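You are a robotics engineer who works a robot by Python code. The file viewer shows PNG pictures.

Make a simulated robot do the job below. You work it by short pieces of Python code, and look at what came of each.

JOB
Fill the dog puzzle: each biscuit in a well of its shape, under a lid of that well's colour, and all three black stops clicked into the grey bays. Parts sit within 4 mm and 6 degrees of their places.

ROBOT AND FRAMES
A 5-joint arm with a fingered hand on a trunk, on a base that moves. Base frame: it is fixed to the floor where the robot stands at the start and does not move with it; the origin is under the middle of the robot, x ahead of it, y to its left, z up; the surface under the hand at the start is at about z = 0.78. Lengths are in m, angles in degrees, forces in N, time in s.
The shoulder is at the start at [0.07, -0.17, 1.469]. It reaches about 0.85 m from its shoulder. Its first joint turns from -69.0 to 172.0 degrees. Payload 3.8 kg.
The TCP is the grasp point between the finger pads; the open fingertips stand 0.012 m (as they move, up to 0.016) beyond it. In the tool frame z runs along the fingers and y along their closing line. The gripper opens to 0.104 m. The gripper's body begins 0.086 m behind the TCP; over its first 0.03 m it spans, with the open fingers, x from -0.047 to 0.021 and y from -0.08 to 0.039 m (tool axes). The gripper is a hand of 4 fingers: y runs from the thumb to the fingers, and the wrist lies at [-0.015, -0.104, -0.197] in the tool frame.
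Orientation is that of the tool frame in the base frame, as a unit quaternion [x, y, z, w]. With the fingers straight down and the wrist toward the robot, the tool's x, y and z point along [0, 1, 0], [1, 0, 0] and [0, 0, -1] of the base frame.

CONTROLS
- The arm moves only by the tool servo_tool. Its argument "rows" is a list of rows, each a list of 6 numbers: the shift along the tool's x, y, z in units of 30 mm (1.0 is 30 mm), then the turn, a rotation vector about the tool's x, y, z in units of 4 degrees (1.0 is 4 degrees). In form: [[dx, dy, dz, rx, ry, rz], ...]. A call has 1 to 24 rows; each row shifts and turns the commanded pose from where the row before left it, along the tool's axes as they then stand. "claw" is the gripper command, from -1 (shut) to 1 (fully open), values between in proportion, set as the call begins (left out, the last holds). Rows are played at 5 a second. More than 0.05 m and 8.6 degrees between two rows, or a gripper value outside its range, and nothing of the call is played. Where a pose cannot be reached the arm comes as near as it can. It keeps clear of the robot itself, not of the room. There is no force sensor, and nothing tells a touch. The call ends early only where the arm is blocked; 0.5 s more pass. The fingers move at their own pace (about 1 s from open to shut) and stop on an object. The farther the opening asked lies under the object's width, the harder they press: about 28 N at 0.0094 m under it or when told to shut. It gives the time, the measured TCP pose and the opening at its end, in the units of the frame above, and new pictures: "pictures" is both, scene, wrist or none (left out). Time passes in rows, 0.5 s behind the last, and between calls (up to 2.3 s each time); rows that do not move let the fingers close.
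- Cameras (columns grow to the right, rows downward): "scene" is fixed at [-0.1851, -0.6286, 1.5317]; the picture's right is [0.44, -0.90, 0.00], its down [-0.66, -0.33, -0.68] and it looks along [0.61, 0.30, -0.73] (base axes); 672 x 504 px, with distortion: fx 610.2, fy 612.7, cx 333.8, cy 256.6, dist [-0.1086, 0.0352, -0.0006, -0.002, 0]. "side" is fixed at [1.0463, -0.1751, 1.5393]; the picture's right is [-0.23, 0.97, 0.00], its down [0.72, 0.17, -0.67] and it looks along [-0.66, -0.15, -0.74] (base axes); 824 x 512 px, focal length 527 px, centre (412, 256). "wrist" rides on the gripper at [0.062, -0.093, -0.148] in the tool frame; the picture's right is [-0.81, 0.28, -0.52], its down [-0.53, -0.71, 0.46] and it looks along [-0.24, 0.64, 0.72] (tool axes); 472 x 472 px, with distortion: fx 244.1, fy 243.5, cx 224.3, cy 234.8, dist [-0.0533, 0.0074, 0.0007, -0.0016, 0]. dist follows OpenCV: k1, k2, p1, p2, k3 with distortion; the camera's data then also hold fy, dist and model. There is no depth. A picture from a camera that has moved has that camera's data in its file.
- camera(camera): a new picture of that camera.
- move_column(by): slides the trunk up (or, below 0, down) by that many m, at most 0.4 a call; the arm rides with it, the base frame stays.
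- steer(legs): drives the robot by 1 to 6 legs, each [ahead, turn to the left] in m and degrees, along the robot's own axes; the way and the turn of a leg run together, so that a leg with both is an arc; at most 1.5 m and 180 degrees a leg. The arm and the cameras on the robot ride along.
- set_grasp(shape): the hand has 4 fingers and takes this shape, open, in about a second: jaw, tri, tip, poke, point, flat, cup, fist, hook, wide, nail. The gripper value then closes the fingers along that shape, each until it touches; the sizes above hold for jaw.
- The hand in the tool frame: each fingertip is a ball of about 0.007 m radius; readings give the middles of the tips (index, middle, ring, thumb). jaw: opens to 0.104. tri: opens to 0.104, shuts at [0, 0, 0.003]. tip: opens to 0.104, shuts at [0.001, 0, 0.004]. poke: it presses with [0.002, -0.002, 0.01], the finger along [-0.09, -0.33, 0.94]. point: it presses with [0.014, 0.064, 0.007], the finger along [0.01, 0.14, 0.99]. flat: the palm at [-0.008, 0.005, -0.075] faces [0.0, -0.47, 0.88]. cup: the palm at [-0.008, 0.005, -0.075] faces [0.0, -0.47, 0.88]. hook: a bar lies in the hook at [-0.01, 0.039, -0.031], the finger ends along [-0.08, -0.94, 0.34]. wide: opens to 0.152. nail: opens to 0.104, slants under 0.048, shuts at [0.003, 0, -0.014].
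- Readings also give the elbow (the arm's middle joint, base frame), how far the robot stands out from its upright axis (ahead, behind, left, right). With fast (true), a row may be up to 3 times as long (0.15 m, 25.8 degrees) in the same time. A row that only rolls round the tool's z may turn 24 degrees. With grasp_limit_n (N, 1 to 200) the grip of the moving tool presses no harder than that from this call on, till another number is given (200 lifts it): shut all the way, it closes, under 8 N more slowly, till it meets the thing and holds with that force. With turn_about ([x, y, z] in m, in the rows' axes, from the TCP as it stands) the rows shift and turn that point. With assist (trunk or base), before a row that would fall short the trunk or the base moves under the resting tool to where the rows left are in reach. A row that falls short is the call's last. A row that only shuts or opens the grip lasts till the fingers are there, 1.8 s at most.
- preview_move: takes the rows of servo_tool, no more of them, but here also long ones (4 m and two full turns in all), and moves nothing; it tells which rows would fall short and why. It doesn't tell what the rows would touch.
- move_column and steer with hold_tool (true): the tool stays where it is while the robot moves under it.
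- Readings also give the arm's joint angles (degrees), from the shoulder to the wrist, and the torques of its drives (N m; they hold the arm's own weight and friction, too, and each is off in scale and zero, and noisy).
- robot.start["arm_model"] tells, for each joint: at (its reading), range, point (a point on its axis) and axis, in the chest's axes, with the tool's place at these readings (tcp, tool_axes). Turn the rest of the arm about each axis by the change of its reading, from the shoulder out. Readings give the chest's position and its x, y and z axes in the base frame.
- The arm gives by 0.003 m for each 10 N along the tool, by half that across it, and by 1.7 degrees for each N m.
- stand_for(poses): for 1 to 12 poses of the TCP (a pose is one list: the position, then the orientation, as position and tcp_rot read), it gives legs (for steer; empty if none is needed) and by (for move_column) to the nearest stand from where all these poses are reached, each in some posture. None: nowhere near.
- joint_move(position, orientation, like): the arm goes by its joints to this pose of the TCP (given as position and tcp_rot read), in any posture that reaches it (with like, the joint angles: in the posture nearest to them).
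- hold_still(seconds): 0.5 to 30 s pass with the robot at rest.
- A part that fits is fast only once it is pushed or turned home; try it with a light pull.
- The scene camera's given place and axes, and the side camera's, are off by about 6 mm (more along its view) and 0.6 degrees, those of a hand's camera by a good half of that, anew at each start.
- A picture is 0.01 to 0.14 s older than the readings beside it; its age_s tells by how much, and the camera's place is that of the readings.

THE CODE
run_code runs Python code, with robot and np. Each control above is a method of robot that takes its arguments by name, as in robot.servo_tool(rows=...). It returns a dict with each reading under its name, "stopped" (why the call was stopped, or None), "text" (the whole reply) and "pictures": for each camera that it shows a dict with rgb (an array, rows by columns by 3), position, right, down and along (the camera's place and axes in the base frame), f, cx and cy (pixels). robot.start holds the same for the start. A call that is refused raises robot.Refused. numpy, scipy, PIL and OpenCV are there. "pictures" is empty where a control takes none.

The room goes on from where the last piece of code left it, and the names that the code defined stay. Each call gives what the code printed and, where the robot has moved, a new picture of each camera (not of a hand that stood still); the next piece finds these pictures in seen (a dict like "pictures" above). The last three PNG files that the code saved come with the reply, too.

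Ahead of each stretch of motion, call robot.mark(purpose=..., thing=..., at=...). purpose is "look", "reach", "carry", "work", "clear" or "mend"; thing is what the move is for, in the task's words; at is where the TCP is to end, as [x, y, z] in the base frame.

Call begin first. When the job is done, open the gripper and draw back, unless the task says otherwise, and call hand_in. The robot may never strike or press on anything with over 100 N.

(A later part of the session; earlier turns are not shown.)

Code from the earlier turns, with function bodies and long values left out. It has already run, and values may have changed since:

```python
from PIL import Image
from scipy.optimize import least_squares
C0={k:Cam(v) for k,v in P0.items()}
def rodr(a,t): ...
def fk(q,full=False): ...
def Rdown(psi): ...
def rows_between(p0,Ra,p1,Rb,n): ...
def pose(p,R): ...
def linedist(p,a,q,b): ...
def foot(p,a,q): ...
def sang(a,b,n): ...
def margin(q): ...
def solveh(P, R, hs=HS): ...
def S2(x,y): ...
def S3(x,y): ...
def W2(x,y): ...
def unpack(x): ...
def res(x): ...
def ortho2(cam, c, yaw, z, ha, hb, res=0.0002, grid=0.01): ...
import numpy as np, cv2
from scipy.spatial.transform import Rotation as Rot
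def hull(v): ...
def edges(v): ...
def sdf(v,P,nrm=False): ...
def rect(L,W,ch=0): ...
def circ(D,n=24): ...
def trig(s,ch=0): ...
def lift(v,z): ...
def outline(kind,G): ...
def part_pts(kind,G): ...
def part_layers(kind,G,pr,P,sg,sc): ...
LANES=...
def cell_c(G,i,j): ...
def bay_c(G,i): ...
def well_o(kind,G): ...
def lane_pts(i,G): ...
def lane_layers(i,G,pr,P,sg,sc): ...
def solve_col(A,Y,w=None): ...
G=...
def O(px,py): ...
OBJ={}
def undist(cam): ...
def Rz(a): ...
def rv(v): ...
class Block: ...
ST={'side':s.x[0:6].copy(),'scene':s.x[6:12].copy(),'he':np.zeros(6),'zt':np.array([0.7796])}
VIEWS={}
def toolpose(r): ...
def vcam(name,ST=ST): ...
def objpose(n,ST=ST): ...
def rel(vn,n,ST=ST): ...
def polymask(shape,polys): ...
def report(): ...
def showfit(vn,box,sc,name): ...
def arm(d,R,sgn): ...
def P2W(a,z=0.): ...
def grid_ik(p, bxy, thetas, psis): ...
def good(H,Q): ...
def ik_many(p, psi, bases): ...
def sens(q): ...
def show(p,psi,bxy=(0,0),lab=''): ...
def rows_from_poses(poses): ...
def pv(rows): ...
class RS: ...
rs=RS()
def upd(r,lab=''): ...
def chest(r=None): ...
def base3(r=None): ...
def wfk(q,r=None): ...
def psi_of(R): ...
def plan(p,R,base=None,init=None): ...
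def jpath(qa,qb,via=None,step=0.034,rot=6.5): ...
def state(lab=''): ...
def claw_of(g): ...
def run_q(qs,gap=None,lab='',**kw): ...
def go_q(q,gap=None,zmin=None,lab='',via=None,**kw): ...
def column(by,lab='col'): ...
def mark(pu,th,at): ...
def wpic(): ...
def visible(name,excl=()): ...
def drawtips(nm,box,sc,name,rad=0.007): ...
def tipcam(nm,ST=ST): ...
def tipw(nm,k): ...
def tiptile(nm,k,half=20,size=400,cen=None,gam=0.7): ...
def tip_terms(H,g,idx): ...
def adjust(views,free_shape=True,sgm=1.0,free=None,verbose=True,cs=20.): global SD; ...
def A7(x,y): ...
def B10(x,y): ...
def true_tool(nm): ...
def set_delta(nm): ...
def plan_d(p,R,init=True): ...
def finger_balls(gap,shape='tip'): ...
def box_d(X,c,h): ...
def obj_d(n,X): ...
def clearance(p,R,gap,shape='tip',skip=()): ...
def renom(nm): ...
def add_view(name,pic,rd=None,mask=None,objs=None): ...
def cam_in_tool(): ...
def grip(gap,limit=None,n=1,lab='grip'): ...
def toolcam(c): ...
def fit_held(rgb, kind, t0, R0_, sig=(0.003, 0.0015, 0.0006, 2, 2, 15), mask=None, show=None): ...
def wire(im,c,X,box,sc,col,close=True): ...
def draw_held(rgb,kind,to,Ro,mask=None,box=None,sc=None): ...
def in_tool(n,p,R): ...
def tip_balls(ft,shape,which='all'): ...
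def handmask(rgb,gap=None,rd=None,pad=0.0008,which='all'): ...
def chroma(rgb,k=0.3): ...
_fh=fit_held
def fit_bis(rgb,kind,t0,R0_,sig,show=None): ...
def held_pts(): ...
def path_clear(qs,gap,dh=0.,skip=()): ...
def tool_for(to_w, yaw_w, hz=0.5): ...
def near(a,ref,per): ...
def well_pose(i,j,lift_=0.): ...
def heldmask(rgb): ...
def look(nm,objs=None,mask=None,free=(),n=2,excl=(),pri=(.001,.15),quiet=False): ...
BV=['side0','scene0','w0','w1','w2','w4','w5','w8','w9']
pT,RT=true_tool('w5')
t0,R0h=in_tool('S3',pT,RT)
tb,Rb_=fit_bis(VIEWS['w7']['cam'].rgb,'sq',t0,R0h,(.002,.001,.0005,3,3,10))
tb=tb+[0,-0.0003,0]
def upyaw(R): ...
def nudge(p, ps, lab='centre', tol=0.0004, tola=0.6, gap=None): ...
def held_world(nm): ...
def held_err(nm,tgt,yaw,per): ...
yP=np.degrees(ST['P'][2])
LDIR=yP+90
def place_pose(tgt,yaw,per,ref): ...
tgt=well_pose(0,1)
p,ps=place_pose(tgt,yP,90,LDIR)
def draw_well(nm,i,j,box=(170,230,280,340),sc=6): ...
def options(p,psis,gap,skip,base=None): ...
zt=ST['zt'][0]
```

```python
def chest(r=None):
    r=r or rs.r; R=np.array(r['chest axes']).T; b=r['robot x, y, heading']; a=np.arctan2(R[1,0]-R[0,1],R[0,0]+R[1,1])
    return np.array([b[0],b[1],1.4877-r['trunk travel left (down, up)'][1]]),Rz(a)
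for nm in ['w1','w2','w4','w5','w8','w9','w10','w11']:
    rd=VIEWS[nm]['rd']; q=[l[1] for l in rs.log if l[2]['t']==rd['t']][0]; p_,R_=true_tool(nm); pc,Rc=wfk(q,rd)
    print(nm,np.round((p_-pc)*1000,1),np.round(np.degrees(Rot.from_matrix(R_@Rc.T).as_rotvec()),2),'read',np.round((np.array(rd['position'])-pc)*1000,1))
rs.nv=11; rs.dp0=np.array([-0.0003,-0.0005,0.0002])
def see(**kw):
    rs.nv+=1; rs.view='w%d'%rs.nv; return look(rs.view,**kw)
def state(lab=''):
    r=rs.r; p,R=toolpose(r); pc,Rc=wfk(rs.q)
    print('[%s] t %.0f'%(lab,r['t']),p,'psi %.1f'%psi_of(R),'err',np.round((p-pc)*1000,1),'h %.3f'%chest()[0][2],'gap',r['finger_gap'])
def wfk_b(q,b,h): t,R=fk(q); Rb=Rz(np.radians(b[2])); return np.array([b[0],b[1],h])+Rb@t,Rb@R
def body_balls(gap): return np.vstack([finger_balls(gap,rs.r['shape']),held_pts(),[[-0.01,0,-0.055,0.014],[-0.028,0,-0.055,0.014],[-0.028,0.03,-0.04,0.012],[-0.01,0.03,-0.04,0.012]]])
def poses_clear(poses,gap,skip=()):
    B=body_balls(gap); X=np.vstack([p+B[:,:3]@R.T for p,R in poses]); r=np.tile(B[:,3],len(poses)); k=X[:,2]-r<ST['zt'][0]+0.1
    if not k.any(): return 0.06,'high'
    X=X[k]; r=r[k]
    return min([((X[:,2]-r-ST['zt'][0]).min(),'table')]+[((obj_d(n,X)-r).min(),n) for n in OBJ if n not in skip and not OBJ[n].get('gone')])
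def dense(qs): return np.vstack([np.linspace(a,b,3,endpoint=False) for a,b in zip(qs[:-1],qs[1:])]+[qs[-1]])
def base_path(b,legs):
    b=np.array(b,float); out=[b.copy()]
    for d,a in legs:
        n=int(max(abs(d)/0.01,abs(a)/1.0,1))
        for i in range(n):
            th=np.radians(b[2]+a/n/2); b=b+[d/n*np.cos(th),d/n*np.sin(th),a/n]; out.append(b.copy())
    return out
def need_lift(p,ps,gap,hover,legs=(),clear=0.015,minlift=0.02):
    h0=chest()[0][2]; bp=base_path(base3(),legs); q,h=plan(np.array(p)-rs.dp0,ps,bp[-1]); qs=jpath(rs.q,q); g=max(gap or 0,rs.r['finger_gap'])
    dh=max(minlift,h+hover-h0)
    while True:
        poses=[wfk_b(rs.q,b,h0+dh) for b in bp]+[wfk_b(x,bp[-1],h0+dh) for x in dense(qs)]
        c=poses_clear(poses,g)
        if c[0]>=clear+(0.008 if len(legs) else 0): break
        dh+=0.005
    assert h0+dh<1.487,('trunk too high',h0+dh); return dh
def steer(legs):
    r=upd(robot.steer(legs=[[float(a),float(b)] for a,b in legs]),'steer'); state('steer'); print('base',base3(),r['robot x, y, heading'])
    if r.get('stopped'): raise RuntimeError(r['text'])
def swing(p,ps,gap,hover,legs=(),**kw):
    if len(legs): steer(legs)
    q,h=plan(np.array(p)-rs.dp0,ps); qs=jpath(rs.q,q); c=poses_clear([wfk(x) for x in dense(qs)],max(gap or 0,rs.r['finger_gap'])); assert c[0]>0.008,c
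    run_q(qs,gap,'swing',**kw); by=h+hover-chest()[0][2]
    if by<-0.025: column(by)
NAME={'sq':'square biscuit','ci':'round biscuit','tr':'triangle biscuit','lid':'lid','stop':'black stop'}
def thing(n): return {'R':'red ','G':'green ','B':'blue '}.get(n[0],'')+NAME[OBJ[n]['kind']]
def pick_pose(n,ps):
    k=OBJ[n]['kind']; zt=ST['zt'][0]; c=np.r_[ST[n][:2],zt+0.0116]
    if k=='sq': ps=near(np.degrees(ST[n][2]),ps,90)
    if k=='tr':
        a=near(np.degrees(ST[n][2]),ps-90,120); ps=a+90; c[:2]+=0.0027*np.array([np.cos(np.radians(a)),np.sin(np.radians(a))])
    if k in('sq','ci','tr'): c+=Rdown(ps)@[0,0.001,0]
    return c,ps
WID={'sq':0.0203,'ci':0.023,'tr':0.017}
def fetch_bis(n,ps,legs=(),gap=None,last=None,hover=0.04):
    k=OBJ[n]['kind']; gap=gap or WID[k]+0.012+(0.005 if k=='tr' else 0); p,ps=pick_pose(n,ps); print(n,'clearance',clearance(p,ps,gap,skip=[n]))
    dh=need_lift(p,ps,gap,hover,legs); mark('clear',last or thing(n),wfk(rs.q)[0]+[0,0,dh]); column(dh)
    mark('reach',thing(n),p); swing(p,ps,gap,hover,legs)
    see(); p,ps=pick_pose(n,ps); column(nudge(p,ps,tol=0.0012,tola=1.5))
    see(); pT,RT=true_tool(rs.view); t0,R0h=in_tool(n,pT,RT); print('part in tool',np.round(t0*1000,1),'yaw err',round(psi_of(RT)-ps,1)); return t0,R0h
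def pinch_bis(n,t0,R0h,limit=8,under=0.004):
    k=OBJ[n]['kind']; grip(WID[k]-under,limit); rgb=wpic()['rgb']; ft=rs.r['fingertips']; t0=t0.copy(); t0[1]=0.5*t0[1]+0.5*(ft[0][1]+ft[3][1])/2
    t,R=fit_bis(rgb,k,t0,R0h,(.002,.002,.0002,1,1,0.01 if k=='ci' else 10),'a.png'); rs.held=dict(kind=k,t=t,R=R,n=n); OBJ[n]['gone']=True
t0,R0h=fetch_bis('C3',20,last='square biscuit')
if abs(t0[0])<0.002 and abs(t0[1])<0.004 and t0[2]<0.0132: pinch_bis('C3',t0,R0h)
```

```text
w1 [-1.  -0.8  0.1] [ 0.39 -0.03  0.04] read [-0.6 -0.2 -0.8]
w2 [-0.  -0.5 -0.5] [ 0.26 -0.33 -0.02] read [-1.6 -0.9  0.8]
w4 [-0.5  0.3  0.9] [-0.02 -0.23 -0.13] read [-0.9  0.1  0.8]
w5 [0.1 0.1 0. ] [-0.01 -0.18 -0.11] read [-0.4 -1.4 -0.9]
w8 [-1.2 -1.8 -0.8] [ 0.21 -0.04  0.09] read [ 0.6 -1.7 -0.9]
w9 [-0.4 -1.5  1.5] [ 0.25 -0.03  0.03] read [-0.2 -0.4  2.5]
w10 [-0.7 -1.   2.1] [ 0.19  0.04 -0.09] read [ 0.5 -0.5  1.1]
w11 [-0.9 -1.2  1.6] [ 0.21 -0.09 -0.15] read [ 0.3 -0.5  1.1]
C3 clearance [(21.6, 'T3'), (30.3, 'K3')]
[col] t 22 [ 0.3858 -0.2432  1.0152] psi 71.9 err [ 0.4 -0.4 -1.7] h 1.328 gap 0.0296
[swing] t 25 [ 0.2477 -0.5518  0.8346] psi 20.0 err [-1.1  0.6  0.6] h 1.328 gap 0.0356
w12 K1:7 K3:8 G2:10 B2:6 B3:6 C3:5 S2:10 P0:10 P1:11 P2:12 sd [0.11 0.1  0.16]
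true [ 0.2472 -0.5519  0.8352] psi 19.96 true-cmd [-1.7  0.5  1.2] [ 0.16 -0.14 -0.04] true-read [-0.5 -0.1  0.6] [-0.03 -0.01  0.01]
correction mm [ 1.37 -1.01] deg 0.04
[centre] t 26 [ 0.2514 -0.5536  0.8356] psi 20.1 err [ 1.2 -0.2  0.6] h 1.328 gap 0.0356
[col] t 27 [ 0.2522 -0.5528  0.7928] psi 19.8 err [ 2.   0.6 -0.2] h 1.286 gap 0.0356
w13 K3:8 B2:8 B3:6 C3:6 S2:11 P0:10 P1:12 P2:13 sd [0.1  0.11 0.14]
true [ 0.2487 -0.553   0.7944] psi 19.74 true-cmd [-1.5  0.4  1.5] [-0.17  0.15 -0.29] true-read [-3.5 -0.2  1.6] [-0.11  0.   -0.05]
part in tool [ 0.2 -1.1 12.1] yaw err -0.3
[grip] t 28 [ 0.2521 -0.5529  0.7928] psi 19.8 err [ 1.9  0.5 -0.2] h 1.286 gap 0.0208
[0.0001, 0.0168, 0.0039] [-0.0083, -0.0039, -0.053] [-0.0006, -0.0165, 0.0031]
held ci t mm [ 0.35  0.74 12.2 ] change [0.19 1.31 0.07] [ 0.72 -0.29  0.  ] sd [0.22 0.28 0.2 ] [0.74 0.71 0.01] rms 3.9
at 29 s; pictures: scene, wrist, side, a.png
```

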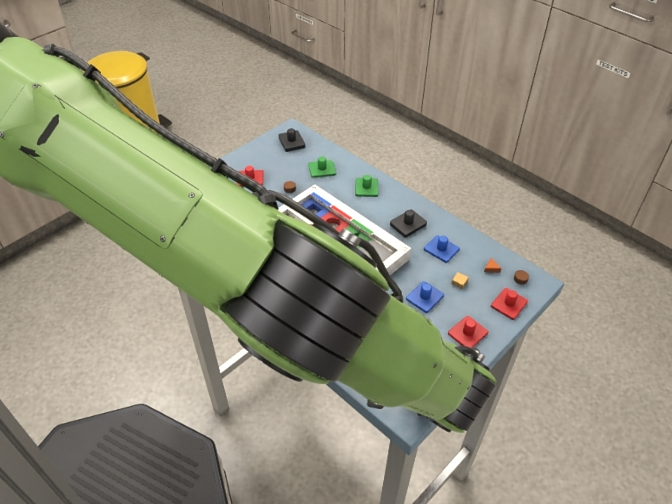

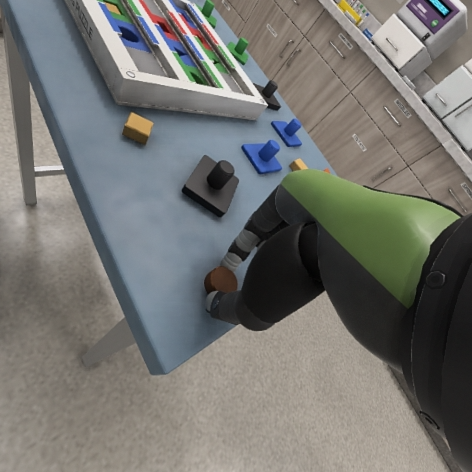

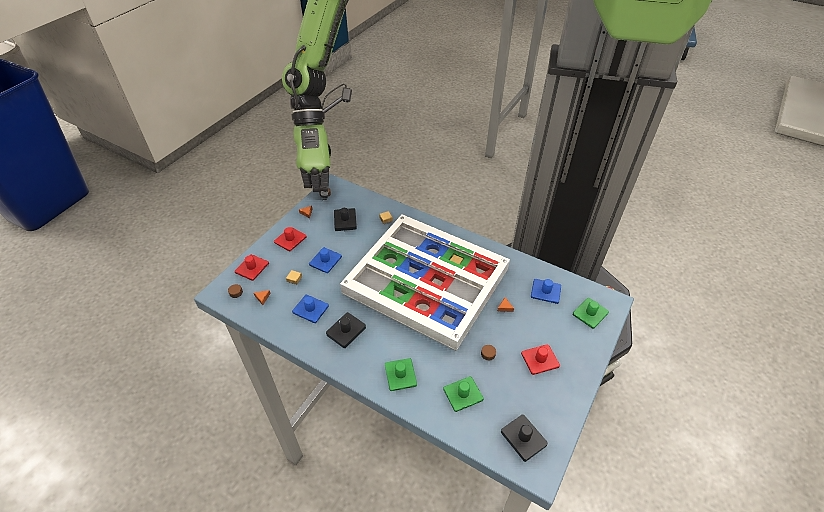

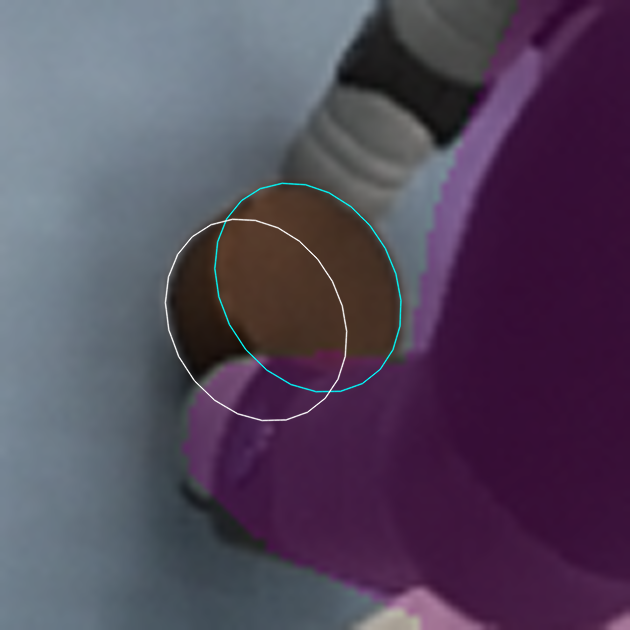

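```python
def pick_pose(n,ps):
    k=OBJ[n]['kind']; zt=ST['zt'][0]; c=np.r_[ST[n][:2],zt+0.0116]
    if k=='sq': ps=near(np.degrees(ST[n][2]),ps,90)
    if k=='tr':
        a=near(np.degrees(ST[n][2]),ps-90,120); ps=a+90; c[:2]+=0.0027*np.array([np.cos(np.radians(a)),np.sin(np.radians(a))])
    return c,ps
def alpha_img(rgb,tol=0.12):
    h=rs.held; c=toolcam(C0['wrist']); t=outline(h['kind'],G)[1]; f=rgb.astype(float)+6; ch=f/f.sum(-1,keepdims=True)
    pt=h['t']+h['R']@[0,0,t]+([0.002,0.001,0] if h['kind'] in('sq','ci','tr') else [0.015,0,0]); u,v=np.round(c.proj(pt)).astype(int); ref=np.median(ch[v-2:v+3,u-2:u+3].reshape(-1,3),0)
    a=np.clip(1.25-np.linalg.norm(ch-ref,axis=-1)/tol*1.25,0,1); return np.repeat(a[...,None]*120,3,-1)
def refit_bis(rgb,sig=(.001,.001,.0004,2,2,4)):
    h=rs.held; sig=list(sig)
    if h['kind']=='ci': sig[5]=0.01
    return _fh(alpha_img(rgb),h['kind'],h['t'],h['R'],sig,handmask(rgb,which='thumb',pad=0.0005))
def well_target(i,j,ref,lift_):
    k=rs.held['kind']; assert LANES[i]['wells'][j]==k; yP=np.degrees(ST['P'][2]); per={'sq':90,'tr':120,'ci':0}[k]; tgt=well_pose(i,j)
    p,ps=place_pose(tgt,yP,per,ref); p[2]=tgt[2]+0.012+lift_
    g=WID[k]+0.007
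    while min(clearance(p+Rdown(ps)@[0,rs.held['t'][1],0],ps,g)[0][0],clearance(p,ps,g)[0][0])<0.75: p[2]+=0.0005
    return p,ps,tgt,yP,per or 360
def carry_bis(i,j,ref,legs=(),lift_=0.,hover=0.025):
    p,ps,tgt,yP,per=well_target(i,j,ref,lift_); print('tips over floor mm %.1f'%((p[2]-tgt[2]-0.0112)*1000)); th=NAME[rs.held['kind']]
    mark('carry',th,p); column(need_lift(p,ps,None,hover,legs,minlift=0.03))
    rs.rgb_l=wpic()['rgb']; rs.held['t'],rs.held['R']=refit_bis(rs.rgb_l)
    assert rs.r['finger_gap']>0.009
    p,ps,tgt,yP,per=well_target(i,j,ref,lift_); swing(p,ps,None,hover,legs)
    rgb=see(); t,R=refit_bis(rgb); rs.held['t'],rs.held['R']=t,R; held_err(rs.view,tgt,yP,per)
    p,ps,tgt,yP,per=well_target(i,j,ref,lift_); column(nudge(p,ps,tol=0.0006,tola=1.2))
    rgb=see(); e,ey=held_err(rs.view,tgt,yP,per)
    Image.fromarray(np.hstack([draw_held(rs.rgb_l,rs.held['kind'],rs.held['t'],rs.held['R'],box=(170,230,280,340),sc=5),draw_well(rs.view,i,j,sc=5)])).save('a.png'); return e,ey
def drop_bis(i,j):
    k=rs.held['kind']; mark('clear',NAME[k],wfk(rs.q)[0]); grip(WID[k]+0.006); rs.held=None
    see(); Image.fromarray(draw_well(rs.view,i,j,sc=5)).save('b.png')
e,ey=carry_bis(0,0,62)
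if np.linalg.norm(e[:2])<0.001: drop_bis(0,0)
```

```text
tips over floor mm 0.8
[col] t 30 [ 0.2506 -0.5542  0.8215] psi 19.8 err [ 0.4 -0.8 -1.5] h 1.316 gap 0.0215
held ci t mm [-0.17  1.02 13.05] change [-1.65  1.39  0.96] [ 7.78  7.93 -0.  ] sd [0.22 0.29 0.35] [0.64 0.66 0.01] rms 5.8
[swing] t 33 [ 0.3668 -0.2948  0.9385] psi 61.9 err [-0.3 -0.  -0.5] h 1.316 gap 0.0198
[col] t 34 [ 0.3684 -0.2939  0.8354] psi 61.8 err [1.3 0.9 0.4] h 1.212 gap 0.0205
w14 G3:9 B1:9 P0:16 P1:10 P2:11 sd [0.1  0.08 0.1 ]
true [ 0.3674 -0.2946  0.8362] psi 61.93 true-cmd [0.3 0.1 1.2] [-0.03  0.09 -0.07] true-read [-1.  -0.7  0.8] [-0.14  0.11  0.17]
held ci t mm [ 0.09  0.86 13.49] change [0.08 0.11 0.41] [ 1.67  1.12 -0.  ] sd [0.23 0.3  0.36] [0.69 0.64 0.01] rms 6.4
held - target (across, along, up) mm [ 0.23  0.82 24.23] yaw 56.26 tilt 13.4
correction mm [-0.48 -0.71] deg 0.07
[centre] t 35 [ 0.367  -0.2953  0.8344] psi 61.8 err [0.4 0.2 0.2] h 1.212 gap 0.0211
[col] t 36 [ 0.3672 -0.2954  0.8111] psi 61.8 err [0.6 0.1 1.9] h 1.187 gap 0.02
w15 G3:9 R1:7 B1:9 P0:18 P1:10 P2:10 sd [0.08 0.11 0.13]
true [ 0.3668 -0.2956  0.8111] psi 61.91 true-cmd [ 0.2 -0.2  1.8] [ 0.02  0.23 -0.16] true-read [-0.4 -0.2 -0. ] [-0.06  0.17  0.15]
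held - target (across, along, up) mm [-0.06 -0.35 -0.91] yaw 56.25 tilt 13.4
[grip] t 37 [ 0.3669 -0.2956  0.8107] psi 61.9 err [ 0.3 -0.1  1.5] h 1.187 gap 0.0314
[0.0004, 0.0215, 0.003] [-0.0081, -0.0032, -0.0576] [-0.0002, -0.0223, 0.0028]
w16 G3:9 R1:7 B1:9 P0:18 P1:10 P2:10 sd [0.08 0.12 0.13]
true [ 0.3666 -0.2958  0.8108] psi 61.91 true-cmd [ 0.  -0.4  1.6] [ 0.06  0.23 -0.16] true-read [-0.3 -0.2  0.1] [-0.02  0.17  0.04]
at 37 s; pictures: scene, wrist, side, a.png, b.png
```

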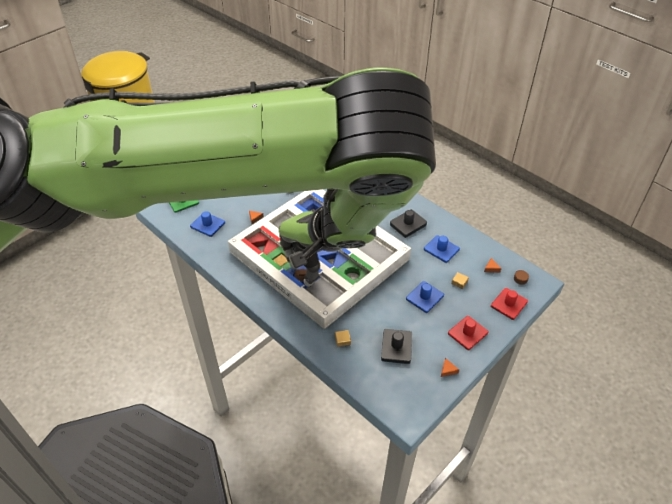

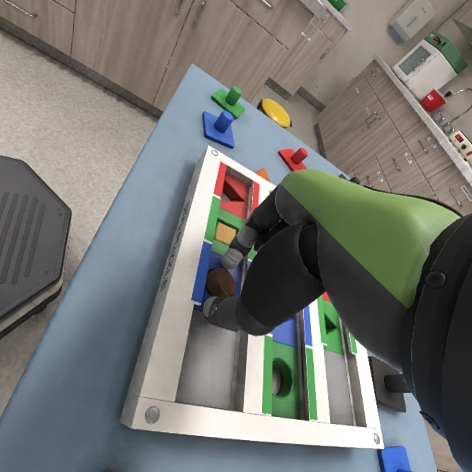

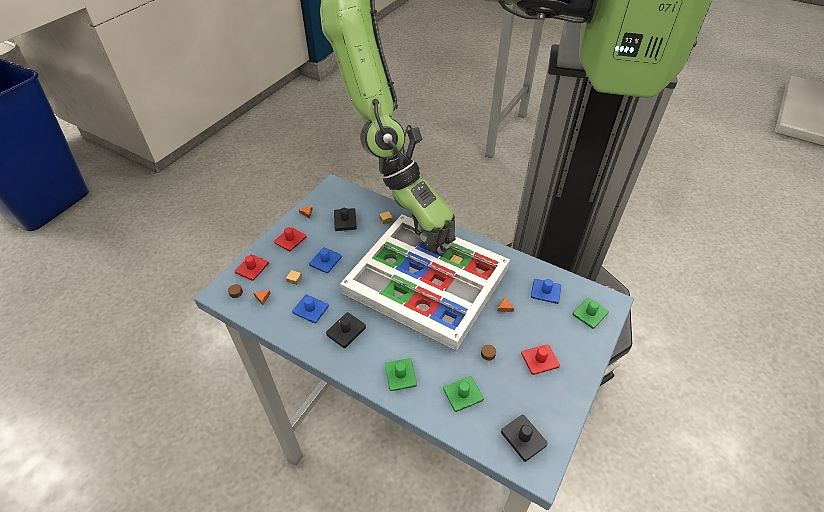

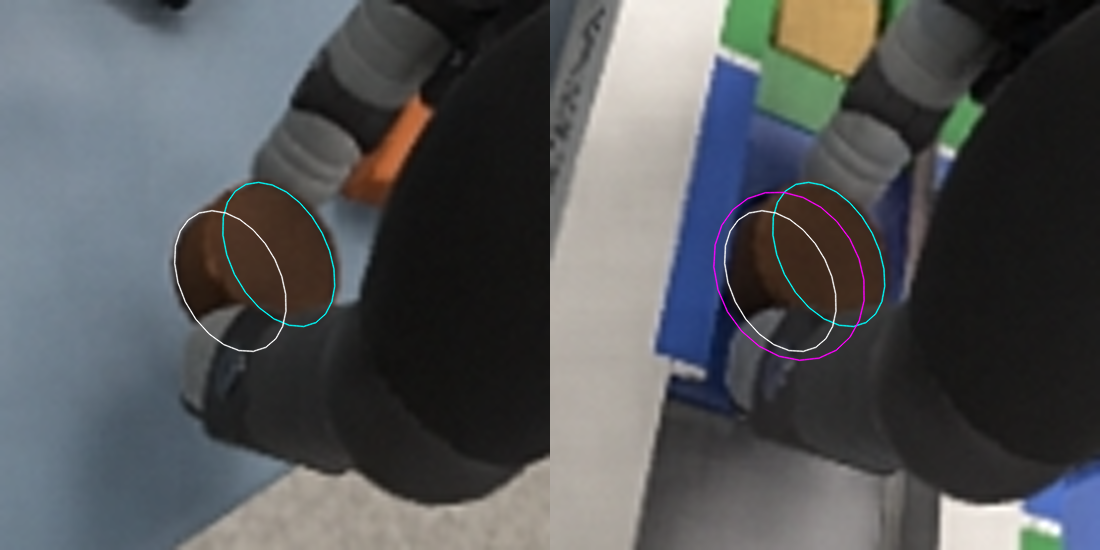

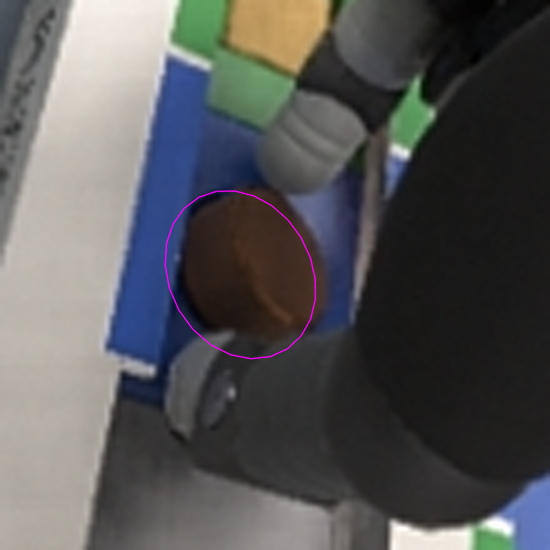

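```python
rgb=wpic()['rgb']
sd_=robot.camera(camera='side')['pictures']['side']['rgb']; sc_=robot.camera(camera='scene')['pictures']['scene']['rgb']
def gam(im,g=0.6): return (255*(im/255.)**g).astype(np.uint8)
def zoom(rgb,box,sc): return cv2.resize(rgb[box[1]:box[3],box[0]:box[2]],None,fx=sc,fy=sc,interpolation=cv2.INTER_CUBIC)
Image.fromarray(np.hstack([gam(zoom(rgb,(190,250,250,310),10)),gam(zoom(VIEWS['w15']['cam'].rgb,(190,250,250,310),10)),gam(zoom(sc_,(280,250,330,300),12))])).save('a.png')
pT,RT=true_tool(rs.view); t0=RT.T@(well_pose(0,0)-pT); print('well in tool',t0)
R0h=np.diag([1,-1,-1.])
t,R=fit_bis(rgb,'ci',t0+[0,0,0.004],rv([0.2,0.3,0])@R0h,(.004,.004,.004,20,20,.01),'b.png')
Rp=objpose('P')[0]; print('bottom centre vs well (across,along,up)',Rp.T@(pT+RT@t-well_pose(0,0)),'normal',Rp.T@RT@R[:,2])
t2,R2=fit_bis(VIEWS['w15']['cam'].rgb,'ci',np.array([0.00035,0.00074,0.0122]),R0h,(.002,.002,.0003,4,4,.01))
t3,R3=fit_bis(rs.rgb_l,'ci',np.array([0.00035,0.00074,0.0122]),R0h,(.002,.002,.0003,4,4,.01))
p15,R15=true_tool('w15'); print('before release',Rp.T@(p15+R15@t2-well_pose(0,0)),Rp.T@(p15+R15@t3-well_pose(0,0)))
```

```text
well in tool [-0.0008  0.0024  0.0125]
held ci t mm [-1.07  6.84 22.21] change [-2.57  2.82  6.17] [-7.61 10.79  0.  ] sd [0.83 1.43 2.27] [1.49 1.61 0.01] rms 6.4
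bottom centre vs well (across,along,up) [ 0.001   0.0043 -0.0097] normal [ 0.4738 -0.0102  0.8806]
held ci t mm [-0.74  0.09 12.23] change [0.22 0.16 0.05] [ 5.66 -9.14 -0.  ] sd [0.24 0.31 0.29] [1.35 1.28 0.01] rms 7.1
held ci t mm [-0.18  0.75 12.33] change [-0.57  1.01  0.1 ] [ 6.97  0.29 -0.  ] sd [0.24 0.3  0.29] [0.98 1.15 0.01] rms 5.4
before release [-0.0004 -0.002   0.0005] [-0.0008 -0.0013  0.0004]
at 37 s; pictures: a.png, b.png
```

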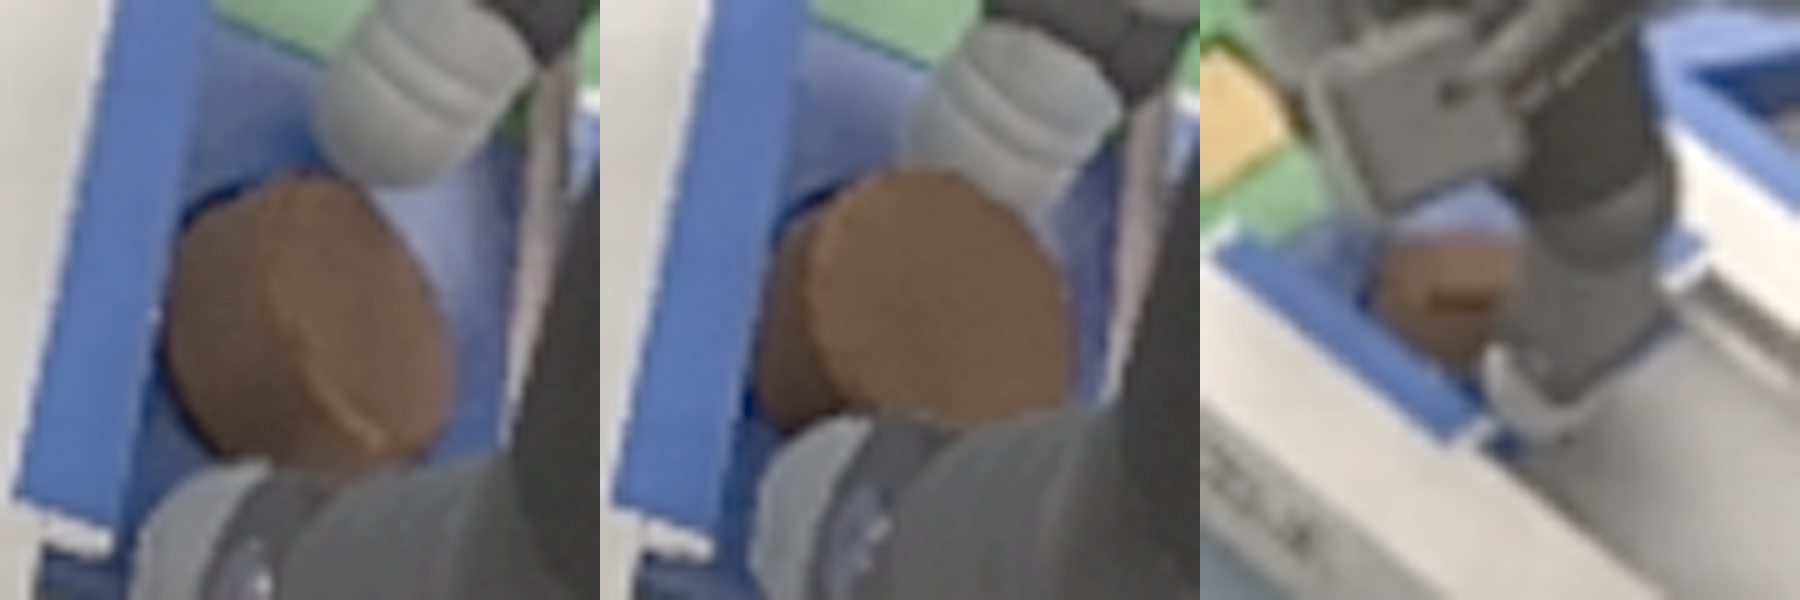

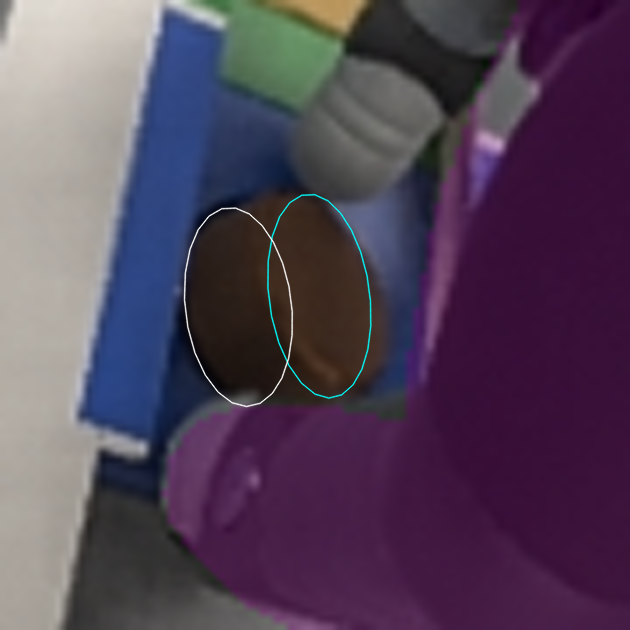

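```python
c=toolcam(C0['wrist'])
def Z(x,y): return [190+x/10-.5,250+y/10-.5]
top=[Z(268,250),Z(282,315),Z(320,385),Z(375,440),Z(430,440),Z(453,385),Z(443,320),Z(405,245),Z(360,188),Z(310,172),Z(275,195)]
bot=[Z(215,208),Z(178,250),Z(167,310),Z(180,375),Z(215,435)]
tt=np.linspace(0,2*np.pi,240); ring=0.0115*np.c_[np.cos(tt),np.sin(tt)]
wt=RT.T@(well_pose(0,0)-pT)
def rr(x):
    R=rv([x[3],x[4],0])@R0h; r=[]
    for pts_,z in((top,0.0105),(bot,0)):
        uv=c.proj(lift(ring,z)@R.T+x[:3]); r+=[np.linalg.norm(uv-p_,axis=1).min()/0.4 for p_ in pts_]
    r+=list((x[:2]-wt[:2])/0.0015); return np.array(r)
for a in ((0.3,0.3),(0.4,0.1),(0.1,0.4)):
    s_=least_squares(rr,np.r_[wt+[0,0,0.005],a]); R=rv([s_.x[3],s_.x[4],0])@R0h
    print(round(s_.cost,1),'bottom centre - well (tool mm)',np.round((s_.x[:3]-wt)*1000,1),'normal',R[:,2],'tilt',np.degrees(np.arccos(-R[2,2])))
tB=s_.x[:3]; RB=R
Image.fromarray(draw_held(gam(rgb),'ci',tB,RB,box=(190,250,250,310),sc=10)).save('a.png')
def cyl_d(X,t,R): L=(np.array(X)-t)@R; return np.hypot(max(np.hypot(L[0],L[1])-0.0115,0),max(L[2]-0.0105,-L[2],0))
for g in (0.030,0.022,0.018,0.014,0.011,0.008):
    y=g/2+0.007; print(g,'thumb',round((cyl_d([0,-y,0.0033],tB,RB)-0.007)*1000,1),'index',round((cyl_d([0,y,0.004],tB,RB)-0.007)*1000,1))
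```

```text
6.6 bottom centre - well (tool mm) [-0.   1.2  4.9] normal [-0.2995  0.2372 -0.9242] tilt 22.45876435976844
6.6 bottom centre - well (tool mm) [0.1 1.  4.7] normal [-0.3006  0.24   -0.923 ] tilt 22.624379255447476
6.6 bottom centre - well (tool mm) [-0.   1.2  4.9] normal [-0.2995  0.2372 -0.9242] tilt 22.45854185593207
0.03 thumb 9.9 index 0.4
0.022 thumb 6.1 index -1.9
0.018 thumb 4.2 index -2.4
0.014 thumb 2.3 index -2.9
0.011 thumb 0.9 index -3.3
0.008 thumb -0.5 index -3.6
at 37 s; pictures: a.png
```

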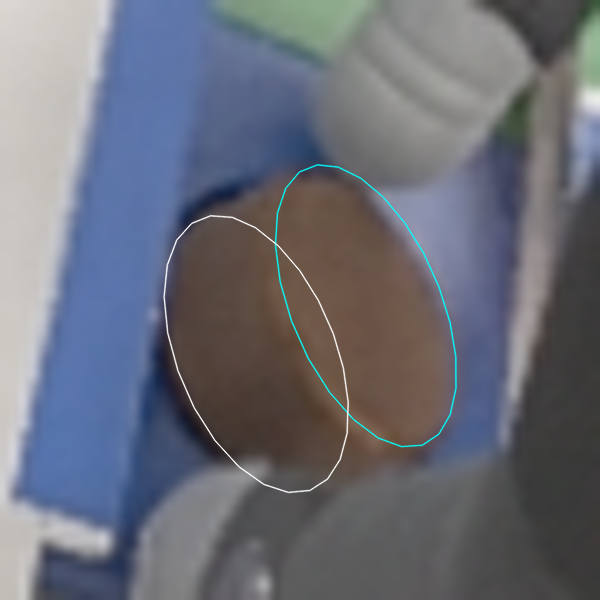

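```python
wp=well_pose(0,0); ps=psi_of(RT); hi=np.array([0.78,-0.62,0])
p=wp+Rdown(ps)@(0.0055*hi+[0,0.0085,0])+[0,0,0.0115+0.004]
print(clearance(p-[0,0,0.003],ps,0.002))
mark('mend','round biscuit',p)
column(0.016); see()
by=nudge(p,ps,gap=0.002); column(by)
rgb=see(); print(rs.r['fingertips']); Image.fromarray(gam(draw_well(rs.view,0,0,sc=6))).save('a.png')
```

```text
[(1.5, 'P'), (102.2, 'S2')]
[col] t 38 [ 0.3664 -0.2973  0.8244] psi 61.9 err [-0.2 -1.8 -0.8] h 1.203 gap 0.0289
w17 G3:8 B1:8 P0:16 P1:10 P2:10 sd [0.1  0.13 0.15]
true [ 0.3657 -0.2971  0.8255] psi 61.89 true-cmd [-0.9 -1.6  0.3] [ 0.1   0.29 -0.19] true-read [-0.7  0.2  1.1] [-0.01  0.12  0.02]
correction mm [1.34 9.51] deg 0.02
[centre] t 39 [ 0.3694 -0.2858  0.831 ] psi 61.9 err [ 1.4  0.2 -0.6] h 1.203 gap 0.0007
[col] t 40 [ 0.3679 -0.2865  0.813 ] psi 61.9 err [-0.1 -0.5 -0.6] h 1.185 gap 0.0002
w18 G3:9 B1:9 P0:17 P1:9 P2:10 sd [0.07 0.11 0.11]
true [ 0.3678 -0.2869  0.8142] psi 61.80 true-cmd [-0.2 -0.9  0.6] [ 0.2   0.23 -0.3 ] true-read [-0.1 -0.4  1.2] [-0.02 -0.04 -0.08]
[[0.0018, 0.002, 0.0044], [-0.008, -0.0032, -0.0496], [-0.0251, -0.0059, -0.0594], [0.0006, -0.0087, 0.0035]]
at 40 s; pictures: scene, wrist, side, a.png
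```

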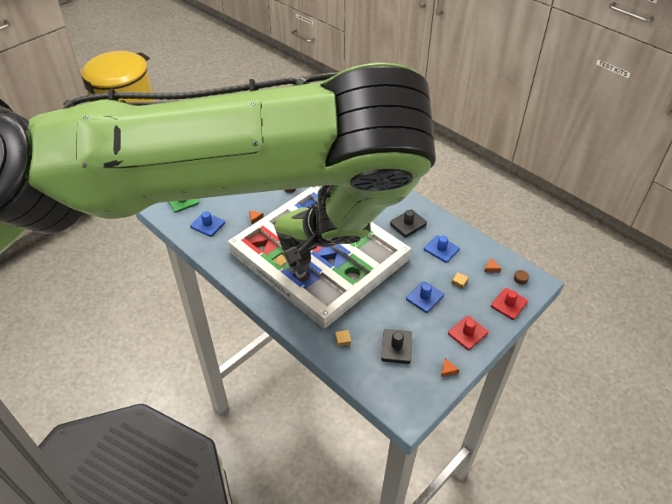

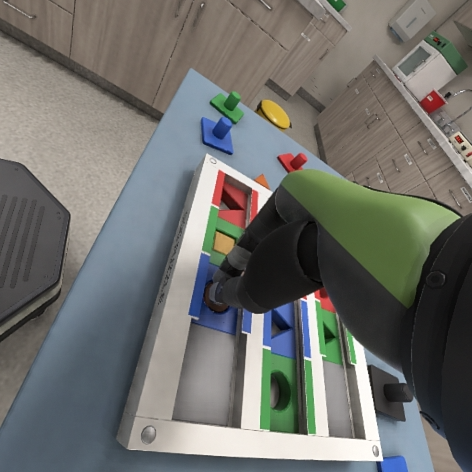

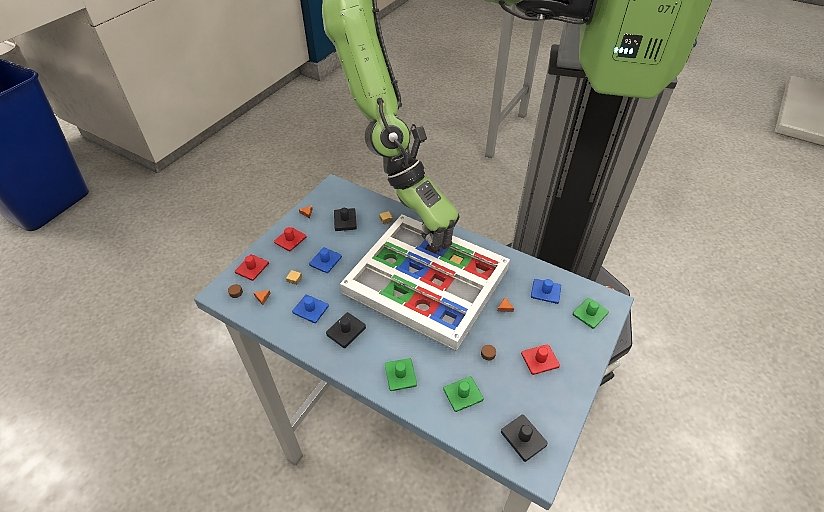

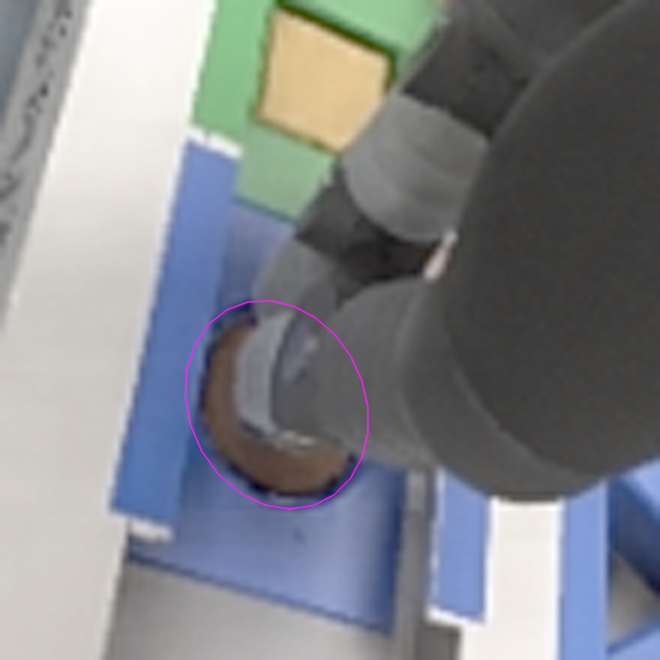

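```python
def orthoP(nm,cen,z,ha,hb,res=0.00008,g=0.7):
    return gam(ortho2(vcam(nm),P2W(cen),np.degrees(ST['P'][2]),ST['zt'][0]+z,ha,hb,res,0.005),g)
zf=G['top']-G['dF']
Image.fromarray(np.vstack([np.hstack([orthoP('w9',cell_c(G,0,0),zf,.022,.022),orthoP('w10',cell_c(G,0,0),zf,.022,.022),orthoP('w9',cell_c(G,1,1),zf,.022,.022)]),np.hstack([orthoP('w11',cell_c(G,0,1),zf,.022,.022),orthoP('w18',cell_c(G,0,1),zf,.022,.022),orthoP('w18',cell_c(G,1,2),zf,.022,.022)])])).save('a.png')
Image.fromarray(np.hstack([orthoP('w18',bay_c(G,0)[0],G['top'],.034,.036),orthoP('w18',bay_c(G,0)[0],zf,.034,.036)])).save('b.png')
```

```text
at 40 s; pictures: a.png, b.png
```

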